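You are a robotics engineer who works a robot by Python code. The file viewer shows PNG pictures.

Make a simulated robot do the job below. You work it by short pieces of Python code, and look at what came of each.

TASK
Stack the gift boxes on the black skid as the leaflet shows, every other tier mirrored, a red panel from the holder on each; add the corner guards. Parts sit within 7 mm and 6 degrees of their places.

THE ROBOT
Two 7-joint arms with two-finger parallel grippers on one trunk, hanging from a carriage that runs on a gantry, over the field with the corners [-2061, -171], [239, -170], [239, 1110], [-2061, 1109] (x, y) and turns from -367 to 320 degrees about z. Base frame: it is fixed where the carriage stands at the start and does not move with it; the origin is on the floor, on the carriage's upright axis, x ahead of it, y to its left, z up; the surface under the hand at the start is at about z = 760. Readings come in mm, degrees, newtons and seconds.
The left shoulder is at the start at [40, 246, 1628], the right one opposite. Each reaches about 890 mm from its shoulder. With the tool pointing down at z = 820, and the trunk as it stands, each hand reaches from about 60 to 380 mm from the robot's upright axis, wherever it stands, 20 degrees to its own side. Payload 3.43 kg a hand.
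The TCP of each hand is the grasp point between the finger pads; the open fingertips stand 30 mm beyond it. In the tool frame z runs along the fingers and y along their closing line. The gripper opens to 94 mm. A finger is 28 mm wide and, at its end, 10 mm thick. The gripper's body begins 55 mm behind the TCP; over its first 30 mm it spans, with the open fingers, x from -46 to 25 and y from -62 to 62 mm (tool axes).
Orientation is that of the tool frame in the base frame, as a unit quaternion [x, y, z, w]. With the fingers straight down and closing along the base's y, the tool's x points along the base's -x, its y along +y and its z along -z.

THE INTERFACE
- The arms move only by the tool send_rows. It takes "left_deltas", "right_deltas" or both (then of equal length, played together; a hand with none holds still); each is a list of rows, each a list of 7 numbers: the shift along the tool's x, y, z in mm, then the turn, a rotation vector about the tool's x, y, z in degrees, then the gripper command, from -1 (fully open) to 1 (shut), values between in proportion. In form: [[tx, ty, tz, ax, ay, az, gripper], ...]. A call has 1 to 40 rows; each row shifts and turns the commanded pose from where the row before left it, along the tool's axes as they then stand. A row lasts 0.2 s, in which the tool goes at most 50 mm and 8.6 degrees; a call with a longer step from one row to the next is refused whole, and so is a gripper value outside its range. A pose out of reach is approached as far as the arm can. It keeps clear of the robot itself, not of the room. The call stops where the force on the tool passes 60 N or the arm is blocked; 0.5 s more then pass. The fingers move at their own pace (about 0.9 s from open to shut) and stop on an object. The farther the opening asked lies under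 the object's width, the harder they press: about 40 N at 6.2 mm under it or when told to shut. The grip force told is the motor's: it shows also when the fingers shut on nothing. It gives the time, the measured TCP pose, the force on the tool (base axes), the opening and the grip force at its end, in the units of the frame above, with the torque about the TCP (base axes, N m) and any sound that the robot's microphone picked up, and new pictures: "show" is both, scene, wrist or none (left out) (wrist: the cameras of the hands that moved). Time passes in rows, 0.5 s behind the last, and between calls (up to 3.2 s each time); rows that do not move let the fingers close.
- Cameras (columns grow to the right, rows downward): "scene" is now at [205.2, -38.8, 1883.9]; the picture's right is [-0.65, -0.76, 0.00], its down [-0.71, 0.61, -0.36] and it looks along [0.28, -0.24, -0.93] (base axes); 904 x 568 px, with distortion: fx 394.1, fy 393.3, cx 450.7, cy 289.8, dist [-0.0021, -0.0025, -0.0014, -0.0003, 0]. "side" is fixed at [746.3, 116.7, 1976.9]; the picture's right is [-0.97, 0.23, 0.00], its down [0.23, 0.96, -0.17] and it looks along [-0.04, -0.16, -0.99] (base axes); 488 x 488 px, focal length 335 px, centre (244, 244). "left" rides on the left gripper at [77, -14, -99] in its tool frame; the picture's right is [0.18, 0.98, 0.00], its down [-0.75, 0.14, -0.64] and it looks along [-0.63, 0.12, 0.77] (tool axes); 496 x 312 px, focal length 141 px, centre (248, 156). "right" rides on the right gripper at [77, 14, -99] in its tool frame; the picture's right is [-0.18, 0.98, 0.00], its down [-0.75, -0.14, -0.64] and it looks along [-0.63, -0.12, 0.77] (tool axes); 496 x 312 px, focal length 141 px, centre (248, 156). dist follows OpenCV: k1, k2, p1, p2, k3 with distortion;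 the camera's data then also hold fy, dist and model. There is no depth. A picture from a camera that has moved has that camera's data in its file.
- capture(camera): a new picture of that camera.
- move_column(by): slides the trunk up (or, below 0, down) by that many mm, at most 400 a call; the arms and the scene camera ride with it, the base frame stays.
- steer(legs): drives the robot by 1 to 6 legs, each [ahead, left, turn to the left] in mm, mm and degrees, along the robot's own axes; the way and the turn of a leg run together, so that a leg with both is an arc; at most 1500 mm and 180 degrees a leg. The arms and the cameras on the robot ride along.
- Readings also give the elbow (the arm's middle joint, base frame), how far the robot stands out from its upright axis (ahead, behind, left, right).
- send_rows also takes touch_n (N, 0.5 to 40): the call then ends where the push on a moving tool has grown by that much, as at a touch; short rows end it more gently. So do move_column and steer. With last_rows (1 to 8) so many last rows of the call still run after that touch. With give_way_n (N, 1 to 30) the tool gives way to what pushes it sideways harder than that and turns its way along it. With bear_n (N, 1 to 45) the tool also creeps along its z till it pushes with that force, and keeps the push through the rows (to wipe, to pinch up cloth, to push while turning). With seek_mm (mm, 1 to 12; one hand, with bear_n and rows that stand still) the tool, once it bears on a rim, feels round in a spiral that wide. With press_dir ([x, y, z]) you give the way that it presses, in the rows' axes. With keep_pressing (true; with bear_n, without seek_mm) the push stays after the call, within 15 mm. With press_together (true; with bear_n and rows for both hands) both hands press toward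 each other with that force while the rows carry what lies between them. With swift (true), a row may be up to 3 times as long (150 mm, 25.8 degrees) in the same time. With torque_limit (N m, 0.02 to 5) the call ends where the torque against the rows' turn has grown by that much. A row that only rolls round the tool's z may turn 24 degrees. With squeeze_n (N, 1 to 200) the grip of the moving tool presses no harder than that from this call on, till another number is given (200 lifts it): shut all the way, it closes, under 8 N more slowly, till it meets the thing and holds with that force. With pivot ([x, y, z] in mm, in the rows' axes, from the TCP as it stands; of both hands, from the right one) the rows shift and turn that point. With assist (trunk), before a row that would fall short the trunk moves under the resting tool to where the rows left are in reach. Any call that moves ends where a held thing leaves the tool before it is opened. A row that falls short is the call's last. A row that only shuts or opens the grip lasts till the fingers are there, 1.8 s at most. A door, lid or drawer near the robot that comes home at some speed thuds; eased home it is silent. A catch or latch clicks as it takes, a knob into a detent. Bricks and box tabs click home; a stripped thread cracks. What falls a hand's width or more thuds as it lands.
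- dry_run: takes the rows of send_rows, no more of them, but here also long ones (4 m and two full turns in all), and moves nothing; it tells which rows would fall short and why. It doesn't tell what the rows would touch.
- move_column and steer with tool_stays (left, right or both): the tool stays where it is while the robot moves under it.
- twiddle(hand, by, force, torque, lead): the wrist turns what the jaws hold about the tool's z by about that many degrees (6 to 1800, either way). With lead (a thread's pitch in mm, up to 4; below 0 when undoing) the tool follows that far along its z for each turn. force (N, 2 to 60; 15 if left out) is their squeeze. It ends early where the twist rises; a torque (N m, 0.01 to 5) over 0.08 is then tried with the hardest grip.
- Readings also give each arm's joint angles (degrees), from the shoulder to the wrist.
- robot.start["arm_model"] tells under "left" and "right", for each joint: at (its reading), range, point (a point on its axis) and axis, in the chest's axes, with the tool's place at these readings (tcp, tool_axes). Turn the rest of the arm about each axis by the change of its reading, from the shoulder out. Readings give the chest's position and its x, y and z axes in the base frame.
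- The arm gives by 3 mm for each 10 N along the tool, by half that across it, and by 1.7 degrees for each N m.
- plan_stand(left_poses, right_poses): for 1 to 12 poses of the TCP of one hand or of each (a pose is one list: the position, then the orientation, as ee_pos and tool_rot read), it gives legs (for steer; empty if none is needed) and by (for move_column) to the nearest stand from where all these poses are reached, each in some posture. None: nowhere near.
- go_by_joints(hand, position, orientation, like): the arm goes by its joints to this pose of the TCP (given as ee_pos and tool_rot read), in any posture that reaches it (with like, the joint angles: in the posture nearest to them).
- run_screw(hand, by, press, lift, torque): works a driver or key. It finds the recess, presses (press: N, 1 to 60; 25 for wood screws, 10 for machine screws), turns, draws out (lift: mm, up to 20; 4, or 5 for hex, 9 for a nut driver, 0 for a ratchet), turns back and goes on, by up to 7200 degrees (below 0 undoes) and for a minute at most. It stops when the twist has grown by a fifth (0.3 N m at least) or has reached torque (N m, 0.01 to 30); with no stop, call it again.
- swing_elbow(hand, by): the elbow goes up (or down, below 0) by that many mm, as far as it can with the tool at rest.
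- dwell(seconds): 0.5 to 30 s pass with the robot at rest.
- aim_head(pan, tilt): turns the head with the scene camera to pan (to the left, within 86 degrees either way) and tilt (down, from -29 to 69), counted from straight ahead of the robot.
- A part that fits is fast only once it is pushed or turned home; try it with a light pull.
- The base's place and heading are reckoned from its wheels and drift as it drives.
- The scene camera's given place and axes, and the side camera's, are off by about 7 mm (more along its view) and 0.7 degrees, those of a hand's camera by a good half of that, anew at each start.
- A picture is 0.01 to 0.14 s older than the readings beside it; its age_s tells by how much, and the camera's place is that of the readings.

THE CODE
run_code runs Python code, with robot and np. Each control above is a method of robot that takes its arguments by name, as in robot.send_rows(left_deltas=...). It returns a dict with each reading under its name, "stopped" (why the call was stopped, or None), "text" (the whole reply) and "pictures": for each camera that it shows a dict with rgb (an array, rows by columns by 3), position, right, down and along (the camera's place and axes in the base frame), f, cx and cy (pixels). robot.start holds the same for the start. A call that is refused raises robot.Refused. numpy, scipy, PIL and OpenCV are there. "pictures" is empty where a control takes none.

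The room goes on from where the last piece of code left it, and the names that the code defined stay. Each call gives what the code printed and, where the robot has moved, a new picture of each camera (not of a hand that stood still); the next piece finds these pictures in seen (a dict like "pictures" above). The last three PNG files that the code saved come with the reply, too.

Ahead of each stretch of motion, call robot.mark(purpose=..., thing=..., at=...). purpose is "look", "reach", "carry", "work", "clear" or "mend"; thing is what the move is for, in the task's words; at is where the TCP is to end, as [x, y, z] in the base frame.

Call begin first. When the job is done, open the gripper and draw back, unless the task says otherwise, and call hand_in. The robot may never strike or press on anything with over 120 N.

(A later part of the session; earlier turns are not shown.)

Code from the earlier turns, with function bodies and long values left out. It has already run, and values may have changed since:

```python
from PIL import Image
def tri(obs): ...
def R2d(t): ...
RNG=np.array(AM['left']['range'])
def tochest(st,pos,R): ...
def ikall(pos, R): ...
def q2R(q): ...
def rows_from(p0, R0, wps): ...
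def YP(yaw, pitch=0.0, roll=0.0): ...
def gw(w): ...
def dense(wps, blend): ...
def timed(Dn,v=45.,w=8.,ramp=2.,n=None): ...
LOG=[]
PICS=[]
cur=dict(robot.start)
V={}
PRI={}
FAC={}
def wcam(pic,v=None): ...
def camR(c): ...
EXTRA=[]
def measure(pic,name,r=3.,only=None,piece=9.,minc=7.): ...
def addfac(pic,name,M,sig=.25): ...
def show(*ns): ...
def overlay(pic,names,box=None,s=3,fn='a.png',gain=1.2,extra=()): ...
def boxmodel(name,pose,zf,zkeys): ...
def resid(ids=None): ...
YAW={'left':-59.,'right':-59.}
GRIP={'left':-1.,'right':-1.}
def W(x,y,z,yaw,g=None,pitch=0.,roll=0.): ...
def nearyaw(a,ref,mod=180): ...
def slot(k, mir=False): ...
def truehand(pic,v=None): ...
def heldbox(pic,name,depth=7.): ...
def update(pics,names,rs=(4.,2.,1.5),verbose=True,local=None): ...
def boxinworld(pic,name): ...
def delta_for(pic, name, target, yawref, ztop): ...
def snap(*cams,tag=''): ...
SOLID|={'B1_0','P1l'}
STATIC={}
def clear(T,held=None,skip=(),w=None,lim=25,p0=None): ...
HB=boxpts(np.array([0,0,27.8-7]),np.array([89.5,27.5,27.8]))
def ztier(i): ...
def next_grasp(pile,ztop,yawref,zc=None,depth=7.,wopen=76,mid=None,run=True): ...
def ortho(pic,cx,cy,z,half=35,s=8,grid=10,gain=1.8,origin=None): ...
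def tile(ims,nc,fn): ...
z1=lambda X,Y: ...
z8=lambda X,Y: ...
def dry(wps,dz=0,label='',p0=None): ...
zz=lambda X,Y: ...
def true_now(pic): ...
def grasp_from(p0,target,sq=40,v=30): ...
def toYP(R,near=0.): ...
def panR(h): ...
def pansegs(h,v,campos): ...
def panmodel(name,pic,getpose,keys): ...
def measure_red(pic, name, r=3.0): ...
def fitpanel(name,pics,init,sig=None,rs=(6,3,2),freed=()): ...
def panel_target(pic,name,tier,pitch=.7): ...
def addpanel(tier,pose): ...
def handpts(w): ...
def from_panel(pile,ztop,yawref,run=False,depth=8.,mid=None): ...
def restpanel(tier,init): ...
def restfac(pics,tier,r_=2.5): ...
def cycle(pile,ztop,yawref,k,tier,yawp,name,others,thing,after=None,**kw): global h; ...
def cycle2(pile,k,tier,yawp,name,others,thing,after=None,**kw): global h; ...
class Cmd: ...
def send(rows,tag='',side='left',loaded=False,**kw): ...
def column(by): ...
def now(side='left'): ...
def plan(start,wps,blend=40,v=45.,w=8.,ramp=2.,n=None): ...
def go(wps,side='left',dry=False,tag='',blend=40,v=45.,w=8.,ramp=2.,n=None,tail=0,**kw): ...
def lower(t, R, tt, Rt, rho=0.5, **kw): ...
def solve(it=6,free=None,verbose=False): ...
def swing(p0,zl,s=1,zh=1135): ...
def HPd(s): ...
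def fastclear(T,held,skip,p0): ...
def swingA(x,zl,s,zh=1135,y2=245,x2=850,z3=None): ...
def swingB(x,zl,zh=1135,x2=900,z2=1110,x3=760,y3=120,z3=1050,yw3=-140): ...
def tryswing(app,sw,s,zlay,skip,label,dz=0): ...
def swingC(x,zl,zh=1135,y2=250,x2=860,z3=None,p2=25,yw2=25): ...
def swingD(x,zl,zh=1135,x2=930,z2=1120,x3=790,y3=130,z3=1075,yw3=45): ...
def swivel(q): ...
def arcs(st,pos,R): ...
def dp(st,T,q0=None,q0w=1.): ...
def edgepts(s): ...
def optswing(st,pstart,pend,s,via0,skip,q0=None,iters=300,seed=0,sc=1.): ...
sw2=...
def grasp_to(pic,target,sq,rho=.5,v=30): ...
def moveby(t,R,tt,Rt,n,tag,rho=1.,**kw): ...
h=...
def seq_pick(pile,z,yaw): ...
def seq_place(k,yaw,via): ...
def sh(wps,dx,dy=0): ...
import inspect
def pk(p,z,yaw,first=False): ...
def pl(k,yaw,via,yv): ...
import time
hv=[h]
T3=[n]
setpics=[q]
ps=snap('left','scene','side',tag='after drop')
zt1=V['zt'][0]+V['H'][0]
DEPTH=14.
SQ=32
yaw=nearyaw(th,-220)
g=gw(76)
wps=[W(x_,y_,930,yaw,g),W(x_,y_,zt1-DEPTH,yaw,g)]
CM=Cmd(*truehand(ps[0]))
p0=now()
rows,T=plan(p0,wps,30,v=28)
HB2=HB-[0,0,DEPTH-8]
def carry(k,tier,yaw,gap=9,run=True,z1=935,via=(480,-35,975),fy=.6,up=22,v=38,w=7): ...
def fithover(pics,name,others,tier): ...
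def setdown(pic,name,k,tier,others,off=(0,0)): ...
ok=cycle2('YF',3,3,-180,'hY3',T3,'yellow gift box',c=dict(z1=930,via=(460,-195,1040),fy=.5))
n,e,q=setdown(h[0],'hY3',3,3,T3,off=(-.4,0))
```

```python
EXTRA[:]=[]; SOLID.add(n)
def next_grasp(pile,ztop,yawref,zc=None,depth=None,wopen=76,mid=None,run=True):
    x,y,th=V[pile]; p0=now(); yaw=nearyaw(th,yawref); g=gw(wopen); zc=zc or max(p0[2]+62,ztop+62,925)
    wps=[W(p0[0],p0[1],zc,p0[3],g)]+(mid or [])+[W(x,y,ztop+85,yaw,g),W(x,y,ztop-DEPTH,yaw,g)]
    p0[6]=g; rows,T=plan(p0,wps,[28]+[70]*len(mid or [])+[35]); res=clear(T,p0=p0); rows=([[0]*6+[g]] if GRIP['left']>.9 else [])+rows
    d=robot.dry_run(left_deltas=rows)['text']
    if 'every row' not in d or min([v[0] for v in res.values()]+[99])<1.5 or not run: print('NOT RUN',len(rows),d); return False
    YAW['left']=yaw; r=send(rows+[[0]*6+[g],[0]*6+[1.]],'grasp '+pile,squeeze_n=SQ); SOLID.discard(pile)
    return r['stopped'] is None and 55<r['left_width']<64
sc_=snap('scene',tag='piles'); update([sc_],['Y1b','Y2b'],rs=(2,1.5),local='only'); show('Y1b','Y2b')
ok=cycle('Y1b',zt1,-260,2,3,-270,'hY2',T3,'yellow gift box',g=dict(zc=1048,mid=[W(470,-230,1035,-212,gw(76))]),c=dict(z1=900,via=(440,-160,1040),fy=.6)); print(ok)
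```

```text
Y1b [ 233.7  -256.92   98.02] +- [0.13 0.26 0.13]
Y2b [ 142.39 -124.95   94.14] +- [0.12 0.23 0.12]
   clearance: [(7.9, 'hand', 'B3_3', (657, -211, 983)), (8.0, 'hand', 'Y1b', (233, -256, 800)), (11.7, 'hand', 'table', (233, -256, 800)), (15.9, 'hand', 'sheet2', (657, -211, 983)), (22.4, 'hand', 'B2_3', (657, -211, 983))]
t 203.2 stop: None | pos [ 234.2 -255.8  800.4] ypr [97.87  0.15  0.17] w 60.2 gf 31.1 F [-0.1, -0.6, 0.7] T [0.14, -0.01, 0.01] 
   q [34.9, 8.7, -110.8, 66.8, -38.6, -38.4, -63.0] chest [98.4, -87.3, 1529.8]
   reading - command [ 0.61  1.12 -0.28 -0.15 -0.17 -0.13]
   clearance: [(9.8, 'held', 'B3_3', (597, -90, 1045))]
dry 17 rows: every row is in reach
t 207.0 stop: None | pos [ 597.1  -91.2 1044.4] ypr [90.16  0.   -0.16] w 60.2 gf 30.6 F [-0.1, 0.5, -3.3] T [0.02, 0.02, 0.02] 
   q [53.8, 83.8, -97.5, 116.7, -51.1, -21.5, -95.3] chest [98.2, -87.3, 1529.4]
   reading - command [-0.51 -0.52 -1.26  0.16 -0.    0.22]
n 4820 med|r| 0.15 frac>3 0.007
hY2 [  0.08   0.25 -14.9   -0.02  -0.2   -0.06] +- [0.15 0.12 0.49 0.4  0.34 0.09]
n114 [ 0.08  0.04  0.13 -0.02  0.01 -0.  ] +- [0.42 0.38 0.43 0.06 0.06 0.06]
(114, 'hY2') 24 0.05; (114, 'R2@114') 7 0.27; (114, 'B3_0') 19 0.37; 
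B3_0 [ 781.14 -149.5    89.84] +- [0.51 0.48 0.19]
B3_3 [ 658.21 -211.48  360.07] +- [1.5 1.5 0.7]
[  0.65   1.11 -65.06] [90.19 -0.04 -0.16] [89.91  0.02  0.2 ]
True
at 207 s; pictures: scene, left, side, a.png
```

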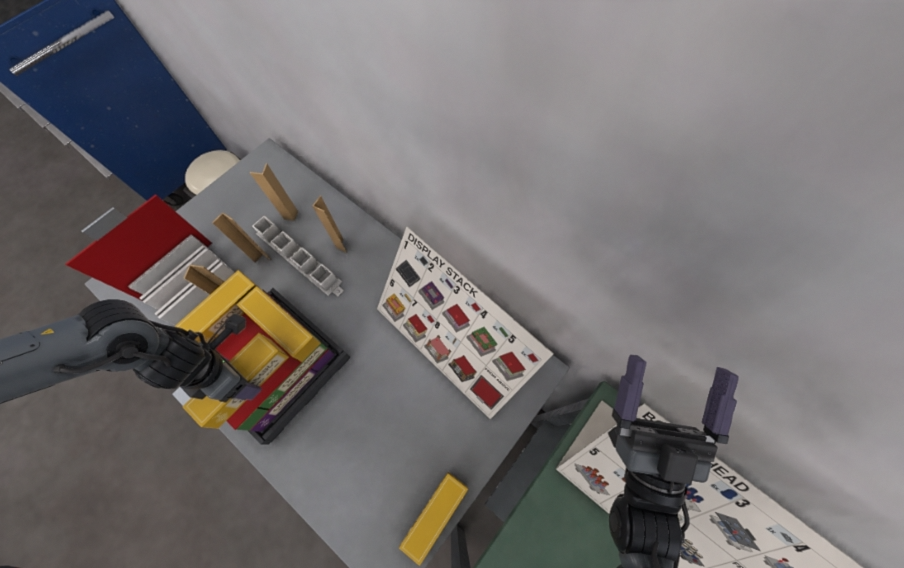

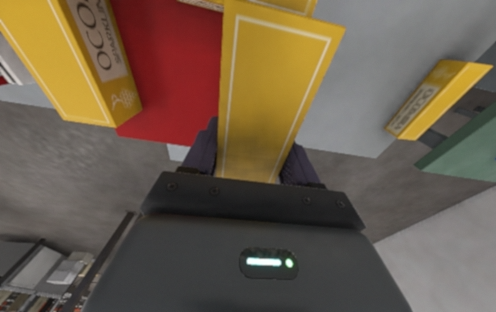

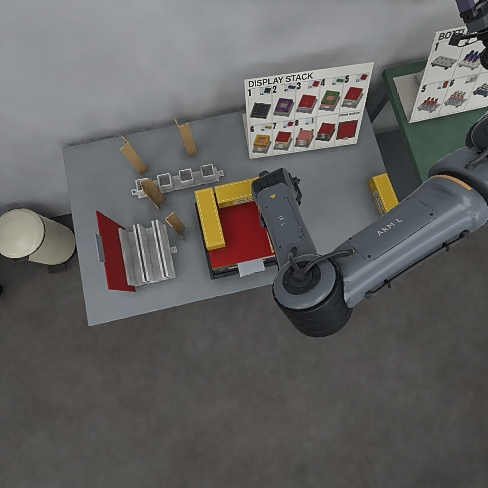

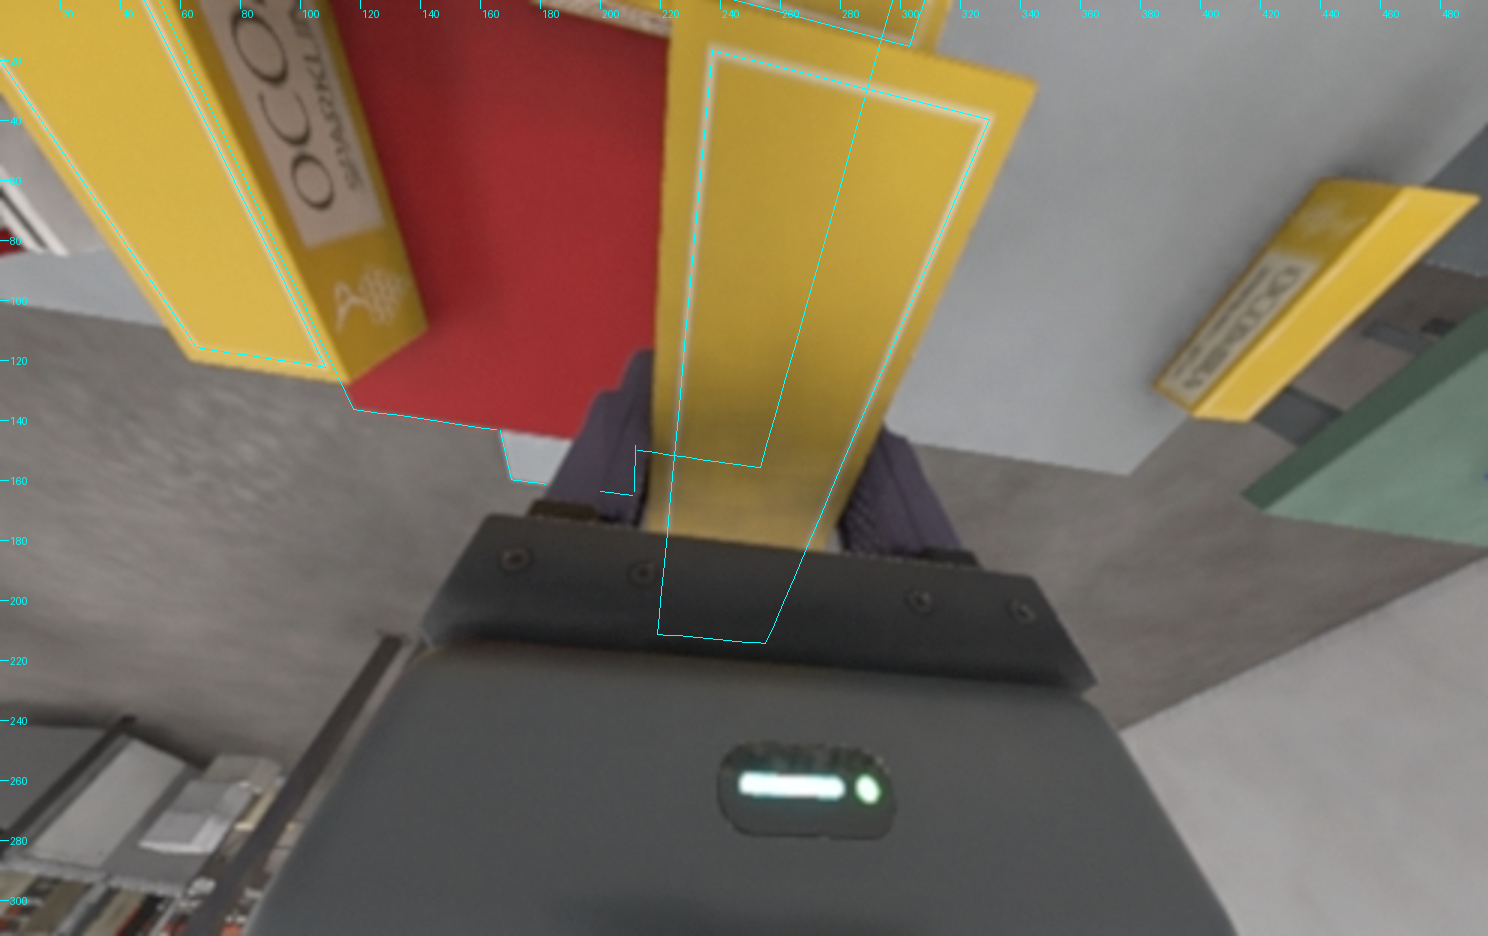

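```python
hv.append(h); n,e,q=setdown(h[0],'hY2',2,3,T3,off=(0,.2)); T3.append(n); setpics.append(q)
```

```text
t 211.0 stop: stopped in row 18 (left hand): the force on the tool changed by as much as was asked; the commanded pose now lies on the row's line, as far along as the tool got | pos [599.  -90.9 980.5] ypr [89.84  0.    0.16] w 60.2 gf 31.5 F [-1.1, 0.2, -2.6] T [-0.2, -0.06, 0.0] 
   q [52.1, 76.7, -105.1, 107.3, -40.4, -21.6, -99.5] chest [96.4, -87.5, 1525.9]
   reading - command [ 0.89 -0.77  3.54  0.18  0.05  0.14]
   expected contact z 979.3 now 980.5
n 4857 med|r| 0.15 frac>3 0.007
   box top centre [597.92 -90.86 994.67] off by [ 0.3 -0.3  0.5] yaw -0.12 tilt [-0.05 -0.01]
at 211 s; pictures: scene, left, side
```

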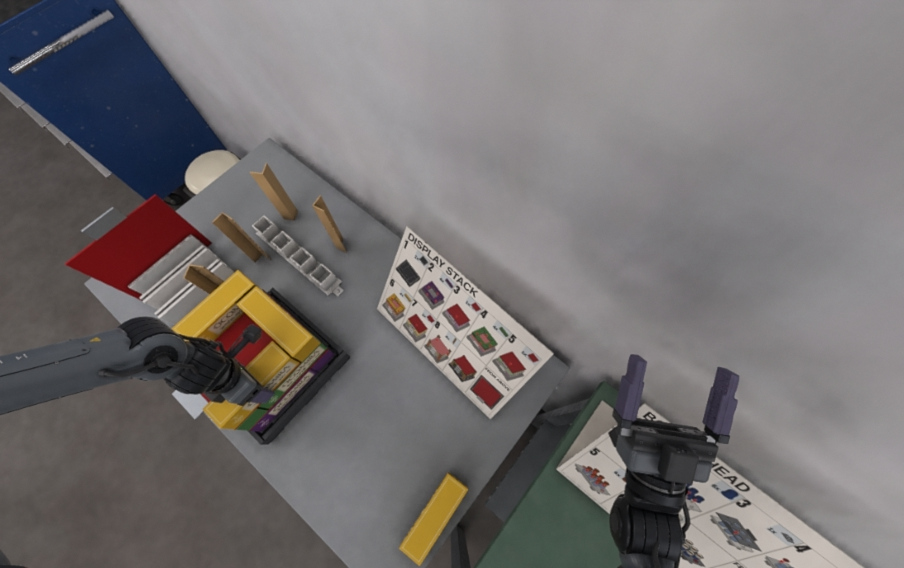

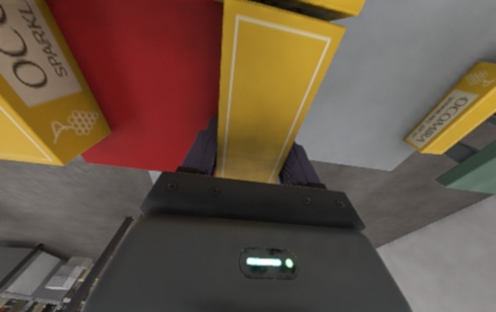

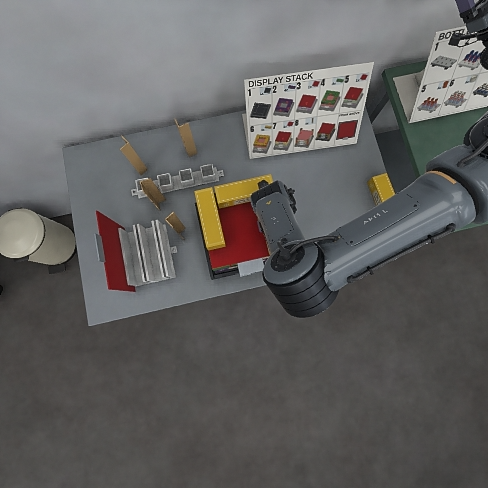

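```python
EXTRA[:]=[]; SOLID.add(n)
y2=nearyaw(V['Y2b'][2],-267)
okd=dry([W(598,-91,1048,-270),W(440,-140,1010,-268),W(*V['Y2b'][:2],900,y2),W(*V['Y2b'][:2],801,y2),W(*V['Y2b'][:2],880,y2),W(300,-135,970,-245),W(440,-140,1040,-225),W(600,-80,1062,-198),W(719,-29,1060,-180),W(719,-29,980,-180),W(719,-29,1050,-180)])
if okd:
    ok=cycle('Y2b',zt1,-267,1,3,-180,'hY1',T3,'yellow gift box',g=dict(zc=1048,mid=[W(450,-135,1020,-268,gw(76))]),c=dict(z1=880,via=(440,-140,1050),fy=.5)); print(ok)
```

```text
every row is in reach
   clearance: [(5.0, 'hand', 'B3_2', (591, -92, 1027)), (8.0, 'hand', 'Y2b', (142, -124, 800)), (11.7, 'hand', 'table', (142, -124, 800)), (14.9, 'hand', 'sheet2', (598, -90, 982)), (21.7, 'hand', 'B2_2', (598, -90, 982))]
t 216.4 stop: None | pos [ 142.6 -125.8  801.3] ypr [93.81 -0.    0.  ] w 60.2 gf 30.9 F [-0.8, -0.8, -0.1] T [-0.08, 0.02, 0.06] 
   q [27.0, 7.2, -122.2, 76.4, -31.4, -51.4, -57.8] chest [96.5, -87.5, 1525.4]
   reading - command [ 0.33 -1.02  0.62  0.    0.   -0.3 ]
   clearance: [(9.7, 'held', 'B3_0', (718, -28, 1045)), (9.7, 'held', 'B3_2', (718, -28, 1045)), (17.4, 'held', 'B3_3', (507, -112, 1054))]
dry 22 rows: every row is in reach
t 221.2 stop: None | pos [ 717.2  -28.7 1042.6] ypr [180.    -0.11   0.23] w 60.2 gf 31.0 F [-0.3, -1.2, -4.3] T [0.01, -0.01, 0.01] 
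   q [35.8, 89.9, -78.7, 99.2, -47.4, -6.5, -24.3] chest [97.1, -87.0, 1528.0]
   reading - command [-1.79 -0.04 -3.12 -0.11 -0.23  0.05]
n 4925 med|r| 0.15 frac>3 0.007
hY1 [ -0.41  -0.13 -13.52   0.    -0.14  -0.19] +- [0.14 0.12 0.49 0.4  0.35 0.09]
n118 [ 0.46 -0.16 -0.63  0.03  0.05  0.07] +- [0.38 0.34 0.33 0.07 0.06 0.06]
(118, 'hY1') 24 0.04; (118, 'R2@118') 2 1.74; (118, 'B3_0') 17 0.29; (118, 'B3_3') 17 0.37; 
B3_0 [ 781.04 -149.27   89.88] +- [0.37 0.39 0.1 ]
B3_3 [ 661.93 -212.21  359.91] +- [0.44 0.51 0.27]
B3_2 [597.92 -90.86 269.85] +- [1.5 1.5 0.7]
[  1.06   0.04 -62.82] [179.97  -0.13   0.24] [179.78  -0.     0.14]
True
at 221 s; pictures: scene, left, side, a.png
```

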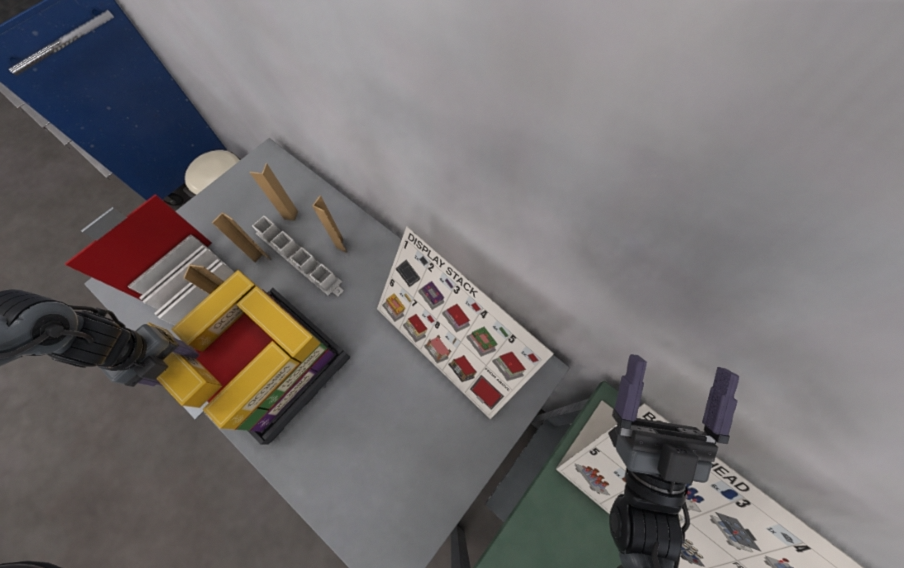

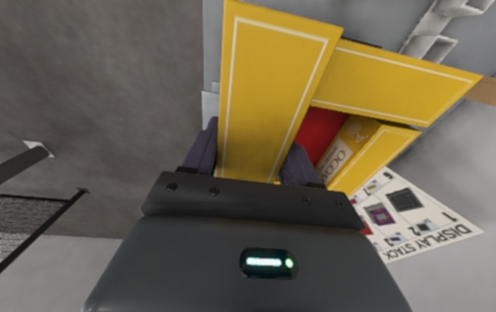

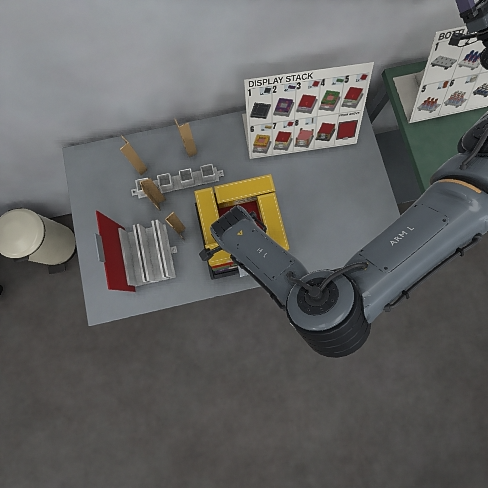

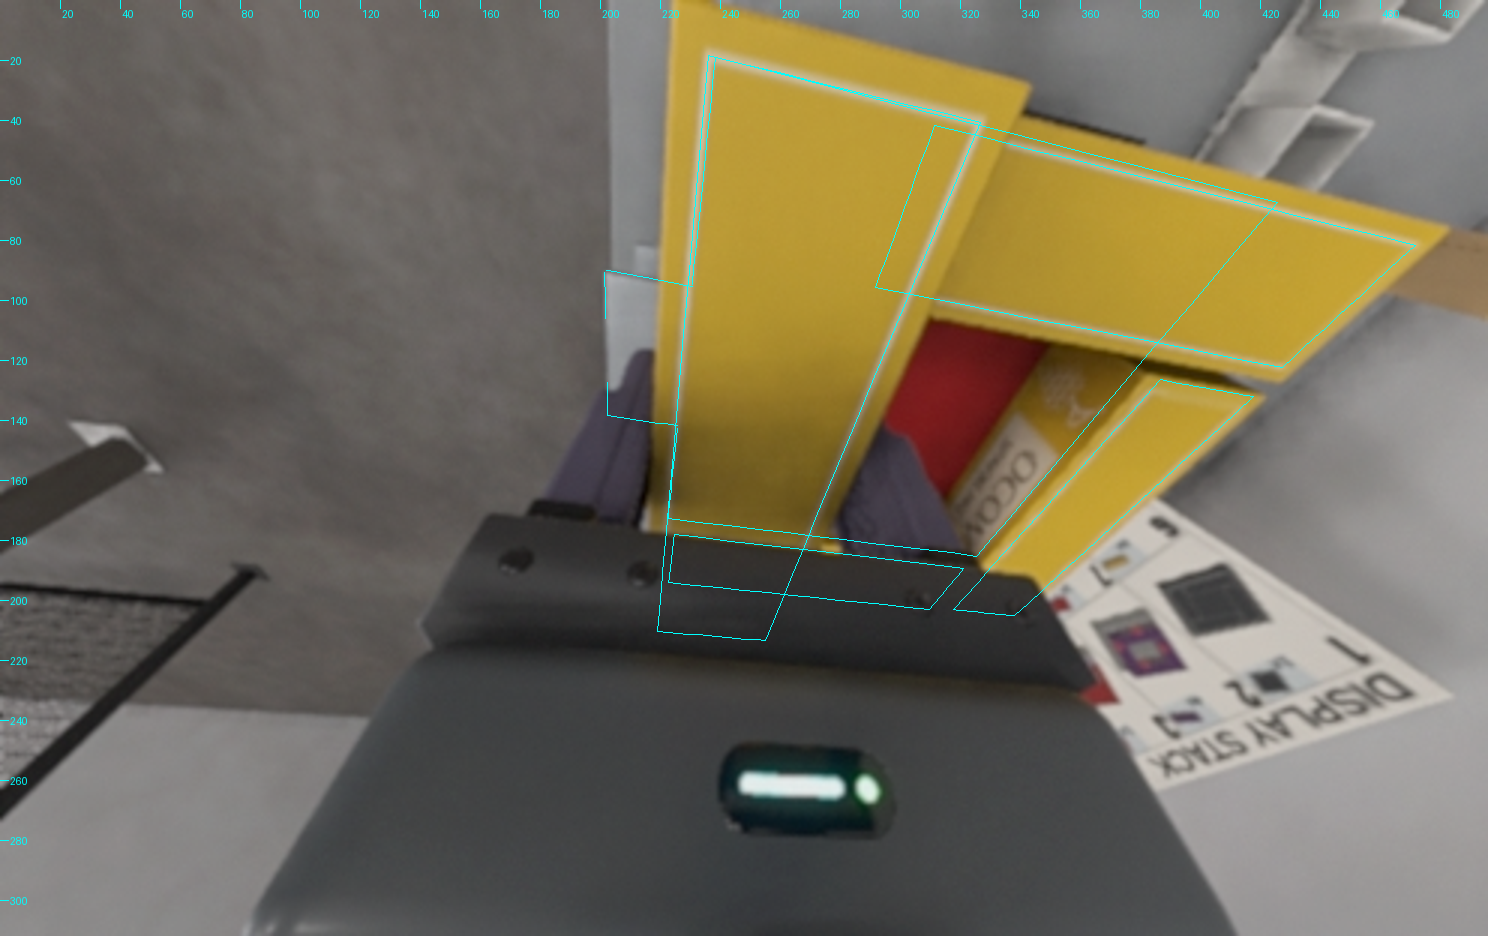

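```python
FAC.pop((h[0]['id'],'B3_3'),None); V['B3_3']=PRI['B3_3'][0].copy()
hv.append(h); n,e,q=setdown(h[0],'hY1',1,3,['B3_0'],off=(.2,.3)); T3.append(n); setpics.append(q)
```

```text
t 225.1 stop: stopped in row 17 (left hand): the force on the tool changed by as much as was asked; the commanded pose now lies on the row's line, as far along as the tool got | pos [719.8 -28.3 981.1] ypr [-180.     -0.      0.11] w 60.2 gf 30.8 F [-0.4, -0.3, -2.7] T [0.03, 0.17, 0.05] 
   q [31.9, 82.1, -80.9, 89.7, -41.3, -6.7, -27.1] chest [97.2, -87.0, 1527.9]
   reading - command [ 0.43 -0.09  2.54 -0.11 -0.23  0.23]
   expected contact z 980.6 now 981.1
n 4959 med|r| 0.15 frac>3 0.007
   box top centre [718.6  -28.45 994.44] off by [-0.3  0.   0.2] yaw 0.17 tilt [ 0.07 -0.01]
at 225 s; pictures: scene, left, side
```

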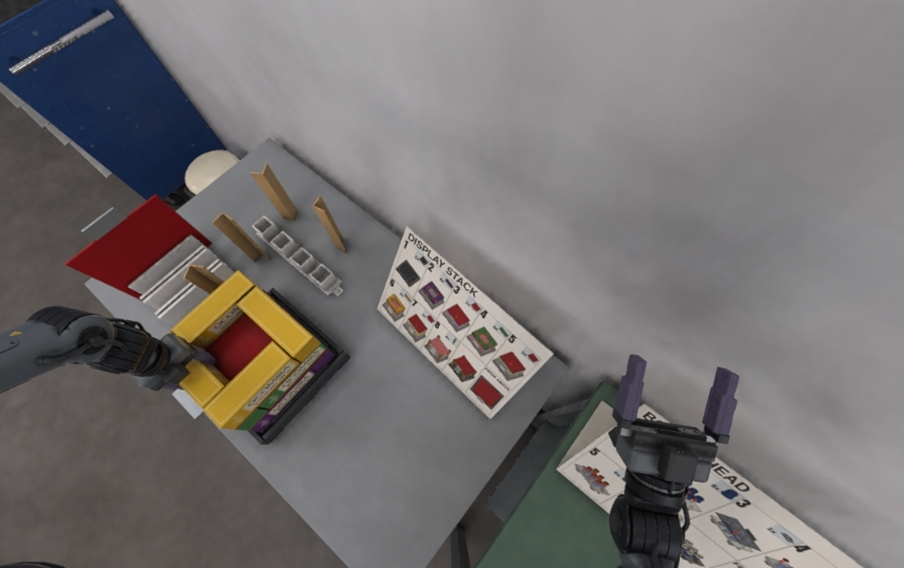

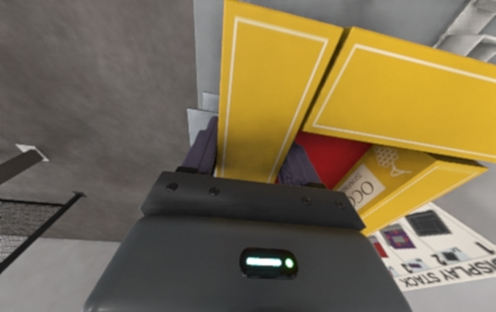

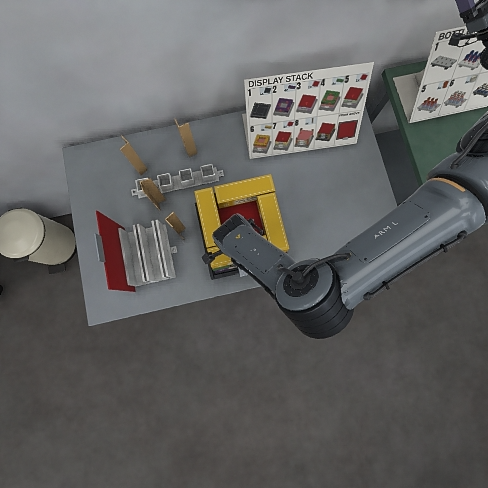

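```python
EXTRA[:]=[]; SOLID.add(n)
print({k:(v[0].round(1),v[2]) for k,v in STATIC.items()})
print([k for k in V if k.startswith('pan')]); print(V['pan2c'],V['pd'],V['tp'],V['H'],V['zd'],V['zt']); print(sw2)
for tag,r_ in LOG[-45:]:
    print(tag,np.round(r_['left_ee_pos']),toYP(q2R(r_['left_tool_rot']),-120).round(),np.round(r_['left_joint angles']),np.round(r_['chest position']))
```

```text
{'skid': (array([ 689. , -121.9,  788. ]), array([139., 139.,  29.])), 'table': (array([ 690., -267.,  700.]), array([600., 343.,  59.])), 'g1': (array([ 980.7, -448.1,  870. ]), array([ 34.,  34., 111.])), 'g2': (array([ 814.1, -466.1,  870. ]), array([ 34.,  34., 111.])), 'g3': (array([ 967. , -311.7,  870. ]), array([ 34.,  34., 111.])), 'g4': (array([ 913.5, -177.1,  870. ]), array([ 34.,  34., 111.])), 'panel3': (array([1103. , -119.7,  887. ]), array([  3. , 119.5, 120. ])), 'tab3': (array([1103. , -119.7, 1027. ]), array([ 3. , 40.5, 20.5])), 'leaflet': (array([ 376.2, -460.9,  896.8]), array([212.  , 154.24,   4.  ])), 'holder': (array([1040. , -119.7,  802. ]), array([ 78., 102.,  43.])), 'sheet1': (array([ 688.6, -120.6,  874.6]), array([119.4, 119.4,   2. ])), 'stab1': (array([689.2,  18.6, 874.6]), array([40., 20.,  2.])), 'sheet2': (array([ 690.5, -118.3,  936. ]), array([119.4, 119.4,   2. ])), 'stab2': (array([690.2,  21. , 936. ]), array([40., 20.,  2.]))}
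['pan1R', 'pan1L', 'pan2R', 'pan2L', 'pan3R', 'pan3L', 'pan1bL', 'pan1a', 'pan1b', 'pan1c', 'pan1', 'pan2a', 'pan2b', 'pan2c']
[ 690.34 -118.19  940.27    0.1    -0.9     0.32] [119.3  119.26  39.32  40.1 ] [4.19] [56.27] [817.03] [758.39]
[[1048, 190, 1130, -132, -7, 0.0, 1.0], [1005, 290, 1065, -143, -55, 0.0, 1.0], [812, 178, 1080, -162, -96, 0.0, 1.0], [687, 36, 975, -180, -94, 0.0, 1.0]]
lower [598. -91. 867.] [-90.  -0.   0.] [-26.  45. -18. 108. -50. -53.  53.] [ 232.  -86. 1472.]
open [598. -91. 867.] [-90.  -0.   0.] [-26.  44. -18. 108. -51. -54.  54.] [ 232.  -86. 1472.]
col [599. -90. 956.] [-90.  -0.   0.] [-26.  44. -18. 108. -51. -54.  54.] [ 231.  -86. 1563.]
to tab1 [ 974. -121. 1093.] [-90.   0.  -0.] [ 29.  62. -31.  56. -77. -21.  38.] [ 232.  -86. 1564.]
grasp [ 973. -117. 1040.] [-90.  -0.  -0.] [ 29.  57. -34.  48. -70. -20.  31.] [ 232.  -86. 1564.]
lift panel [ 974. -120. 1132.] [-90.  -0.  -0.] [ 33.  68. -37.  64. -79. -15.  44.] [ 232.  -86. 1564.]
swing1 [690.  35. 991.] [ 0. 89.  0.] [-30.  31. -18.  40.  56.  88. 161.] [ 232.  -86. 1564.]
col [689.  34. 911.] [ 0. 90.  0.] [-31.  31. -19.  41.  56.  88. 160.] [ 233.  -86. 1482.]
lay1 [687.  36. 876.] [ 0. 94.  0.] [-19.  27. -15.  21.  23. 103. 132.] [ 233.  -86. 1482.]
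to G1 [ 327. -250.  913.] [-89.  -0.  -0.] [  47.    8. -108.   98.  -72.  -46.  149.] [ 233.  -86. 1482.]
grasp [ 330. -248.  864.] [-89.  -0.   0.] [  44.    8. -111.   90.  -60.  -46.  138.] [ 234.  -86. 1482.]
carry [779. -95. 945.] [-90.   0.  -0.] [  65.   77. -116.  102.  -41.  -15.   79.] [ 231.  -85. 1482.]
lower [783. -87. 926.] [-90.   0.  -0.] [  62.   75. -116.   99.  -38.  -14.   78.] [ 231.  -85. 1482.]
grasp G1l [ 331. -254.  807.] [-91.  -0.   0.] [  46.    2. -122.   78.  -48.  -37.  133.] [ 232.  -85. 1481.]
carry [ 718. -208.  991.] [0. 0. 0.] [ -10.   -1.   14.  111.   11. -101.   34.] [ 231.  -86. 1482.]
lower [ 723. -211.  927.] [-0. -0.  0.] [ -8.  -2.  16. 100.  11. -91.  32.] [ 231.  -86. 1482.]
grasp G2 [330. -35. 864.] [-125.   -0.    0.] [  27.   30. -122.  110.  -26.  -69.   75.] [ 231.  -86. 1482.]
col [331. -35. 909.] [-125.    0.    0.] [  27.   30. -121.  110.  -26.  -69.   75.] [ 231.  -86. 1526.]
carry [660. -28. 990.] [-180.   -0.    0.] [  55.   82. -120.  120.  -30.  -32.  -10.] [ 230.  -86. 1525.]
lower [658. -30. 926.] [-180.    0.   -0.] [  50.   72. -123.  109.  -21.  -29.  -11.] [ 233.  -85. 1528.]
grasp G2l [329. -35. 808.] [-124.   -0.    0.] [  18.   26. -119.   88.   -8.  -57.   57.] [ 233.  -85. 1528.]
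carry [ 598. -150.  992.] [-90.  -0.   0.] [ 18.  60. -63. 117. -64. -44.  96.] [ 232.  -87. 1529.]
lower [ 598. -152.  928.] [-90.  -0.  -0.] [ 14.  56. -65. 105. -51. -44.  83.] [ 232.  -87. 1528.]
to tab2 [1037. -121. 1089.] [-90.  -0.   0.] [ 56.  57. -55.  29. -77. -13.  24.] [ 232.  -87. 1528.]
grasp [1040. -120. 1040.] [-90.   0.  -0.] [ 62.  47. -93.  14. -65.  17.  30.] [ 232.  -87. 1528.]
lift panel2 [1039. -118. 1133.] [-90.   0.  -0.] [ 68.  65. -80.  43. -76.   1.  37.] [ 232.  -87. 1529.]
swing2 [687.  39. 974.] [-180.  -94.    0.] [-28.  26.  -9.  36.  64.  99.  -8.] [ 232.  -87. 1529.]
hover2 [691.  29. 952.] [-180.  -93.    0.] [-24.  26. -12.  31.  54.  99. -17.] [ 231.  -87. 1529.]
lay2 [690.  32. 938.] [-180.  -93.    0.] [-21.  26. -12.  25.  44. 102. -27.] [ 231.  -87. 1529.]
release panel 2 [ 370. -256.  941.] [-260.    0.   -0.] [ 21.  18. -73.  94. -76. -64. -54.] [ 231.  -86. 1529.]
slide [ 236. -257.  941.] [-260.    0.   -0.] [ 21.  18. -73.  95. -76. -64. -54.] [  98.  -86. 1528.]
grasp [ 236. -256.  863.] [-260.    0.   -0.] [ 23.  18. -85.  82. -49. -56. -73.] [  98.  -86. 1528.]
carry [ 781. -149. 1003.] [-270.    0.   -0.] [  41.   66.  -68.   69.  -61.   -9. -124.] [  97.  -87. 1529.]
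lower [ 780. -151.  986.] [-270.    0.   -0.] [  41.   64.  -69.   66.  -59.   -8. -125.] [  97.  -87. 1529.]
grasp Y2 [ 144. -124.  862.] [-267.    0.    0.] [  24.   15. -111.   90.  -40.  -62.  -61.] [  97.  -87. 1529.]
carry [ 426. -186. 1042.] [-219.    0.   -0.] [ 48.  55. -90. 124. -72. -39.  -7.] [  97.  -87. 1529.]
regrasp [ 416. -180.  801.] [-222.   -0.    0.] [  31.   37. -100.   78.  -30.  -33.  -46.] [  96.  -87. 1530.]
carry [ 661. -212. 1045.] [-180.   -0.    0.] [ 51.  66. -79.  95. -66. -17.  -8.] [  98.  -87. 1529.]
lower [ 656. -212.  981.] [-180.   -0.    0.] [ 46.  61. -82.  86. -58. -18. -13.] [  98.  -87. 1529.]
grasp Y1b [ 234. -256.  800.] [-262.    0.    0.] [  35.    9. -111.   67.  -39.  -38.  -63.] [  98.  -87. 1530.]
carry [ 597.  -91. 1044.] [-270.    0.   -0.] [ 54.  84. -98. 117. -51. -22. -95.] [  98.  -87. 1529.]
lower [599. -91. 980.] [-270.    0.    0.] [  52.   77. -105.  107.  -40.  -22. -100.] [  96.  -88. 1526.]
grasp Y2b [ 143. -126.  801.] [-266.   -0.    0.] [  27.    7. -122.   76.  -31.  -51.  -58.] [  96.  -88. 1525.]
carry [ 717.  -29. 1043.] [-180.   -0.    0.] [ 36.  90. -79.  99. -47.  -6. -24.] [  97.  -87. 1528.]
lower [720. -28. 981.] [-180.   -0.    0.] [ 32.  82. -81.  90. -41.  -7. -27.] [  97.  -87. 1528.]
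at 225 s; pictures: none, as the robot has not moved
```

```python
def bestq(st,pos,R):
    pc,Rc=tochest(st,pos,R); o=ikall(pc,Rc)
    if o is None: return -99,None
    Q=o[0]; m=np.minimum(Q-RNG[:,0],RNG[:,1]-Q).min(1); m[Q[:,1]>92]=-99; j=m.argmax(); return round(m[j]),Q[j].round().astype(int)
print(V['pan3R'],V['pan3L'])
P_=[((1103,-120,1039.5),YP(-90)),((1103,-120,1134),YP(-90)),((689,32,997),YP(-180,-93)),((689,34,1035),YP(-180,-94)),((689,92,1006),YP(-180,-79))]
for y0 in (-40,-86,-130):
  for hd in (-60,-70,-80):
    for z in (1470,1500,1528):
        st=(237,y0,hd,z); o=[bestq(st,*p) for p in P_]; print(st,[a[0] for a in o],o[0][1],o[2][1])
```

```text
[1104.95 -239.82 1008.74] [1105.26   -0.3  1008.66]
(237, -40, -60, 1470) [22, 24, 19, 16, 10] [ 48  36  29  24   1 -81 -76] [ -47   25   29   77  -65   62 -108]
(237, -40, -60, 1500) [-99, 26, 23, 19, 13] None [-43  44 -26  69  59  68 -24]
(237, -40, -60, 1528) [-99, 28, 28, 21, 18] None [-38  39 -24  61  56  73 -24]
(237, -40, -70, 1470) [30, 19, 13, 10, 6] [ 30  45  47  33 -33 -85 -48] [ -53   20   34   72  -70   69 -116]
(237, -40, -70, 1500) [31, 24, 17, 13, 8] [ 32  41  46  33   2 -83 -80] [ -49   25   25   63  -67   75 -120]
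(237, -40, -70, 1528) [17, 28, 22, 16, 12] [ 37  44  44  19   2 -74 -80] [ -44   29   14   55  -62   82 -120]
(237, -40, -80, 1470) [31, 23, 8, 5, 3] [ 14  51  67  34 -46 -84 -40] [ -57   19   31   63  -76   80 -128]
(237, -40, -80, 1500) [32, 19, 14, 8, 6] [ 14  47  67  35 -28 -83 -56] [-52  17   4  56  69  88  -8]
(237, -40, -80, 1528) [30, 25, 20, 13, 9] [ 19  45  65  32   2 -80 -84] [-45  14   8  47  62  95 -12]
(237, -86, -60, 1470) [30, 23, 16, 12, 8] [ 42  36  34  32  14 -85 -92] [ -50   31   25   71  -64   72 -112]
(237, -86, -60, 1500) [20, 26, 21, 15, 12] [ 44  38  33  22   1 -78 -80] [ -45   34   15   62  -63   77 -116]
(237, -86, -60, 1528) [-99, 28, 26, 20, 15] None [ -39   37    4   54  -58   84 -116]
(237, -86, -70, 1470) [30, 20, 11, 6, 4] [ 25  48  53  34 -42 -85 -44] [ -55   28   25   64  -71   82 -124]
(237, -86, -70, 1500) [32, 21, 17, 10, 7] [  31   40   51   34   23  -83 -104] [-49  24  -2  55  67  89  -8]
(237, -86, -70, 1528) [27, 27, 21, 15, 12] [ 29  42  51  29   1 -78 -84] [ -45   34    4   49  -56   94 -120]
(237, -86, -80, 1470) [33, 27, 11, 6, 1] [  57   82 -109   35  -50   37   48] [-53  11  18  55  73 101   4]
(237, -86, -80, 1500) [33, 21, 15, 12, 8] [  21   45   67   35   36  -82 -120] [-51  12  15  51  58 100 -12]
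(237, -86, -80, 1528) [33, 24, 16, 13, 14] [ 14  44  71  35   2 -81 -88] [-50  15  13  47  39  99 -32]
(237, -130, -60, 1470) [30, 20, 15, 9, 5] [ 36  42  40  32 -29 -84 -56] [-51  37 -10  63  69  83  -8]
(237, -130, -60, 1500) [28, 25, 20, 13, 11] [ 37  39  39  30   1 -81 -84] [ -46   40    5   55  -61   89 -120]
(237, -130, -60, 1528) [-99, 28, 23, 19, 16] None [-43  32  -7  51  44  92 -28]
(237, -130, -70, 1470) [31, 22, 13, 7, 2] [ 20  49  59  34 -46 -84 -44] [-53  20  10  56  69  99   0]
(237, -130, -70, 1500) [32, 19, 16, 13, 9] [ 20  46  59  35 -29 -83 -60] [-50  21   8  52  54  99 -16]
(237, -130, -70, 1528) [30, 25, 17, 15, 16] [ 24  43  57  32   1 -80 -88] [-49  24   5  49  30  97 -40]
(237, -130, -80, 1470) [36, 31, 10, 7, 6] [ 39  86 -95  38 -46  38  48] [-56  10  22  53  54 105 -12]
(237, -130, -80, 1500) [34, 23, 11, 9, 10] [  46   83 -113   37  -32   43   60] [-55  13  18  48  36 103 -32]
(237, -130, -80, 1528) [34, 32, 12, 10, 12] [  8  45  77  36  -7 -81 -84] [-53  20  12  43   1 103 -68]
at 225 s; pictures: none, as the robot has not moved
```

```python
def curst():
    c=cur['chest position']; a=cur['chest axes'][0]; return np.array([c[0],c[1],np.degrees(np.arctan2(a[1],a[0])),c[2]])
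def shs(wps,st):
    c=curst(); dh=c[2]-st[2]; Rz=R2d(dh); out=[]
    for w_ in wps:
        p=Rz@(np.array(w_[:2],float)-st[:2])+c[:2]; out.append([p[0],p[1],w_[2]-st[3]+c[3],w_[3]+dh]+list(w_[4:]))
    return out
print(R2d(90)@[1,0],curst())
t0=time.time(); SK3=('panel3','tab3'); RES={}
for st in ((237,-86,-70,1528),(237,-125,-70,1528)):
    ps_=W(1104,-120,1134,-90,1.); pe=W(687,36,1035,-180,1.,pitch=-94)
    v_,b=optswing(st,ps_,pe,-1,[[1090,170,1135,-125,-7],[1020,280,1110,-143,-55],[812,178,1125,-162,-96]],SK3,iters=200)
    RES[st]=(v_,b); print(st,v_.round(),round(b[0]),b[2],b[3],time.time()-t0); print(None if b[1] is None else b[1][::3].round())
```

```text
[0. 1.] [  97.2   -87.    -58.94 1527.9 ]
(237, -86, -70, 1528) [[1164.   54. 1115. -103.  -41.]
 [1031.  200. 1113. -126.  -65.]
 [ 902.   67. 1058. -153.  -89.]] 3398 24.96742525159741 24 16.919130086898804
[[  26.   44.   58.   45.  -36.  -95.  -52.]
 [   4.   42.   68.   57.  -45.  -71.  -52.]
 [ -16.   37.   77.   61.  -44.  -38.  -60.]
 [ -37.   29.   81.   62.  -49.    2.  -64.]
 [ -44.   24.   73.   56.  -52.   37.  -76.]
 [ -46.   25.   52.   53.  -52.   64.  -88.]
 [ -50.   28.   32.   54.  -65.   81. -112.]]
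(237, -125, -70, 1528) [[1164.   79. 1121. -106.  -39.]
 [1023.  225. 1113. -122.  -69.]
 [ 906.   77. 1056. -148.  -92.]] 3743 24.96742525159741 24 33.83599495887756
[[  23.   46.   64.   43.  -44.  -94.  -48.]
 [  -1.   45.   74.   52.  -52.  -67.  -52.]
 [ -21.   41.   84.   52.  -49.  -33.  -64.]
 [ -41.   31.   85.   51.  -50.   10.  -68.]
 [ -46.   28.   72.   42.  -52.   48.  -80.]
 [ -45.   29.   48.   40.  -53.   77.  -92.]
 [ -51.   33.   22.   46.  -59.   95. -112.]]
at 225 s; pictures: none, as the robot has not moved
```

```python
def trysw(st,sw,label):
    app=[W(718.6,-28.5,1060,-180)]+shs([W(1104,-120,1095,-90),W(1104,-120,1039.5,-90),W(1104,-120,1134,-90)],st)
    p1=np.array(W(1104,-120,1134,-90)); Dn=dense([p1]+sw,80); T=timed(Dn,n=32)
    wps=app+shs([list(t) for t in T]+[W(689,32,997,-180,pitch=-93),W(689,92,1006,-180,pitch=-79),W(689,100,1080,-180,pitch=-45)],st)
    rows=rows_from(CM.t,CM.R,[(np.array(w_[:3]),YP(*w_[3:6]),1) for w_ in wps])
    d=robot.dry_run(left_deltas=rows)['text']; X=np.vstack([HPd(-1)[::2]@YP(*t[3:6]).T+t[:3] for t in T])
    print(label,len(timed(Dn,34,6,3)),fastclear(T,HPd(-1)[::2],SK3,p1),'max x',X[:,0].max().round(),d[:160])
pe=W(687,36,1035,-180,1.,pitch=-94)
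swA=[W(1110,170,1132,-125,pitch=-7),W(1020,280,1110,-143,pitch=-55),W(812,178,1125,-162,pitch=-96),pe]
for st in RES:
    trysw(st,RES[st][1][4],str(st)+' opt'); trysw(st,swA,str(st)+' A')
print([(p['id'],p['cam'],p['stand'],p['tag']) for p in PICS[:14]])
Image.fromarray([p for p in PICS if p['cam']=='scene'][1]['rgb']).save('a.png'); Image.fromarray([p for p in PICS if p['cam']=='scene'][0]['rgb']).save('b.png')
```

```text
(237, -86, -70, 1528) opt 28 (28.5, 'B3_1') max x 1352.0 every row is in reach
(237, -86, -70, 1528) A 33 (28.5, 'B3_1') max x 1251.0 every row is in reach
(237, -125, -70, 1528) opt 28 (28.5, 'B3_1') max x 1351.0 every row is in reach
(237, -125, -70, 1528) A 33 (28.5, 'B3_1') max x 1251.0 every row is in reach
[(0, 'scene', 0, 'start'), (1, 'side', 0, 'start'), (2, 'left', 0, 'start'), (3, 'right', 0, 'start'), (4, 'scene', 1, 'after drive'), (5, 'side', 1, 'after drive'), (6, 'left', 1, 'after drive'), (7, 'right', 1, 'after drive'), (8, 'left', 1, 'over P1 high'), (9, 'scene', 1, 'over P1 high'), (10, 'side', 1, 'over P1 high'), (11, 'left', 1, 'over P1'), (12, 'scene', 1, 'over P1'), (13, 'side', 1, 'over P1')]
at 225 s; pictures: scene, side, a.png, b.png
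```

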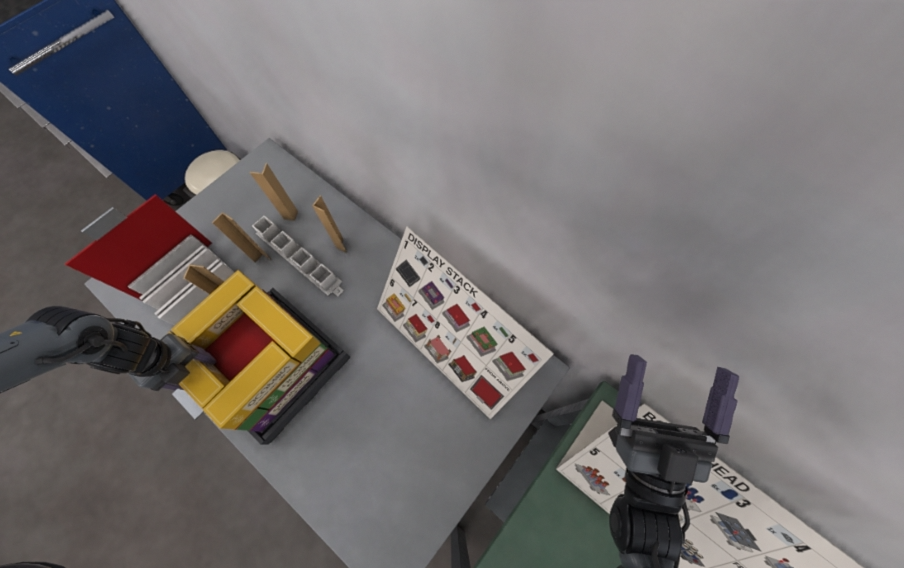

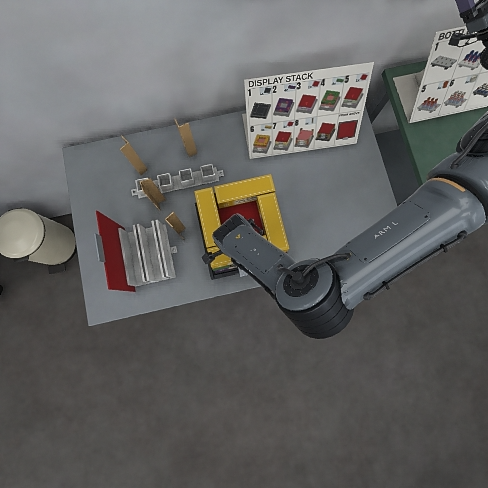

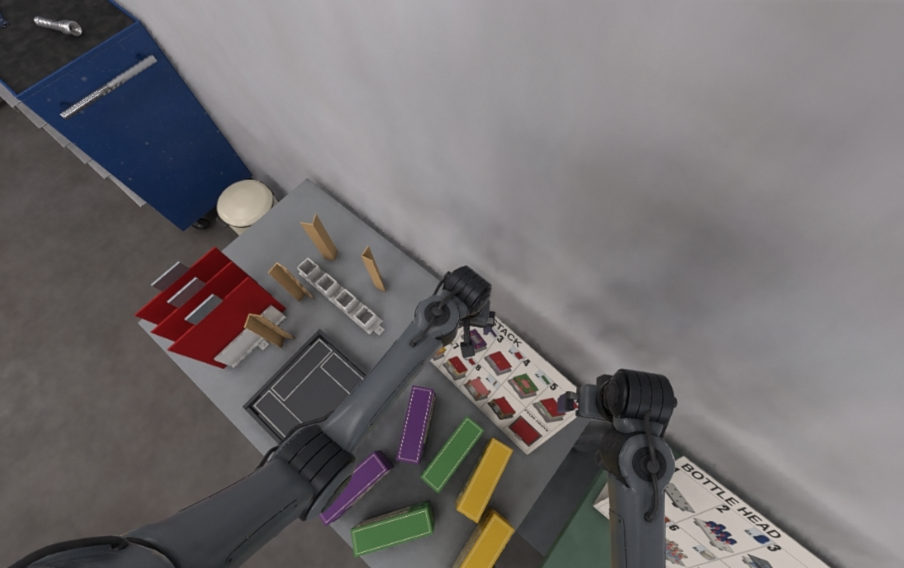

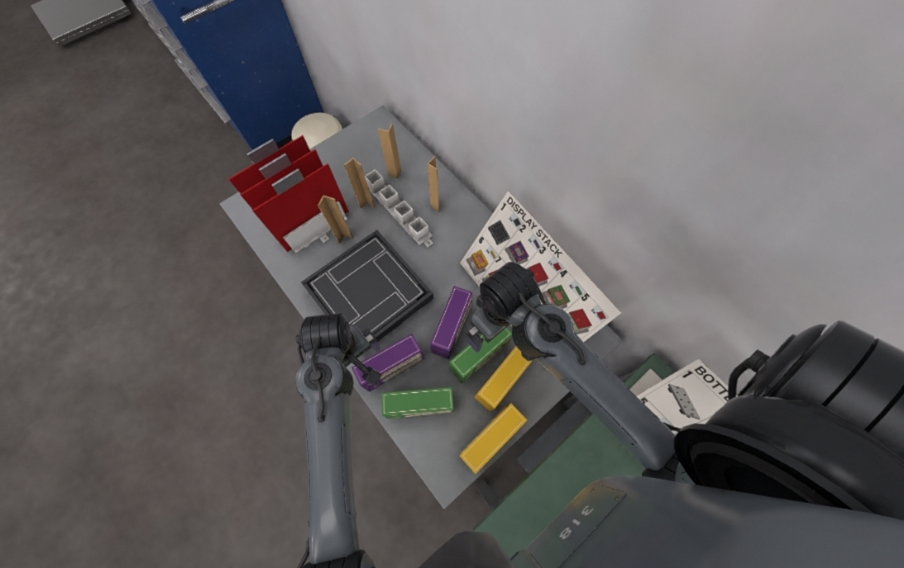

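```python
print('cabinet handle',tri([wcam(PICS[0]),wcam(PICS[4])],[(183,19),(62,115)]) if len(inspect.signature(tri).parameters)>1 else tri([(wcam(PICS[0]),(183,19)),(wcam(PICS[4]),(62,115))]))
st=np.array([236,-86,-70,curst()[3]]); g=gw(76); p0=now(); p0[6]=g
tg=shs([W(1104,-120,1100,-90,gw(34))],st)[0]; print(np.round(tg,1))
wps=[W(p0[0],p0[1],1062,-180,g),W(800,-5,1095,-150,gw(55)),tg]
rows,T=plan(p0,wps,[28,50]); clear(T,p0=p0); rows=[[0]*6+[g]]+rows; print(len(rows),robot.dry_run(left_deltas=rows)['text'])
```

```text
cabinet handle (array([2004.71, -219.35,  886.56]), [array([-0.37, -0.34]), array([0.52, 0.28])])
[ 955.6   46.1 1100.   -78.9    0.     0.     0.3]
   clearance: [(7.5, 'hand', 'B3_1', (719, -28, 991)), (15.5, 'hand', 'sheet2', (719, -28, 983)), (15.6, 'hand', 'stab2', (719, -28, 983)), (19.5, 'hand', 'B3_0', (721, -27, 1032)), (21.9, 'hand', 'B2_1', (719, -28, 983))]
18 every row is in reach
at 225 s; pictures: scene, side
```

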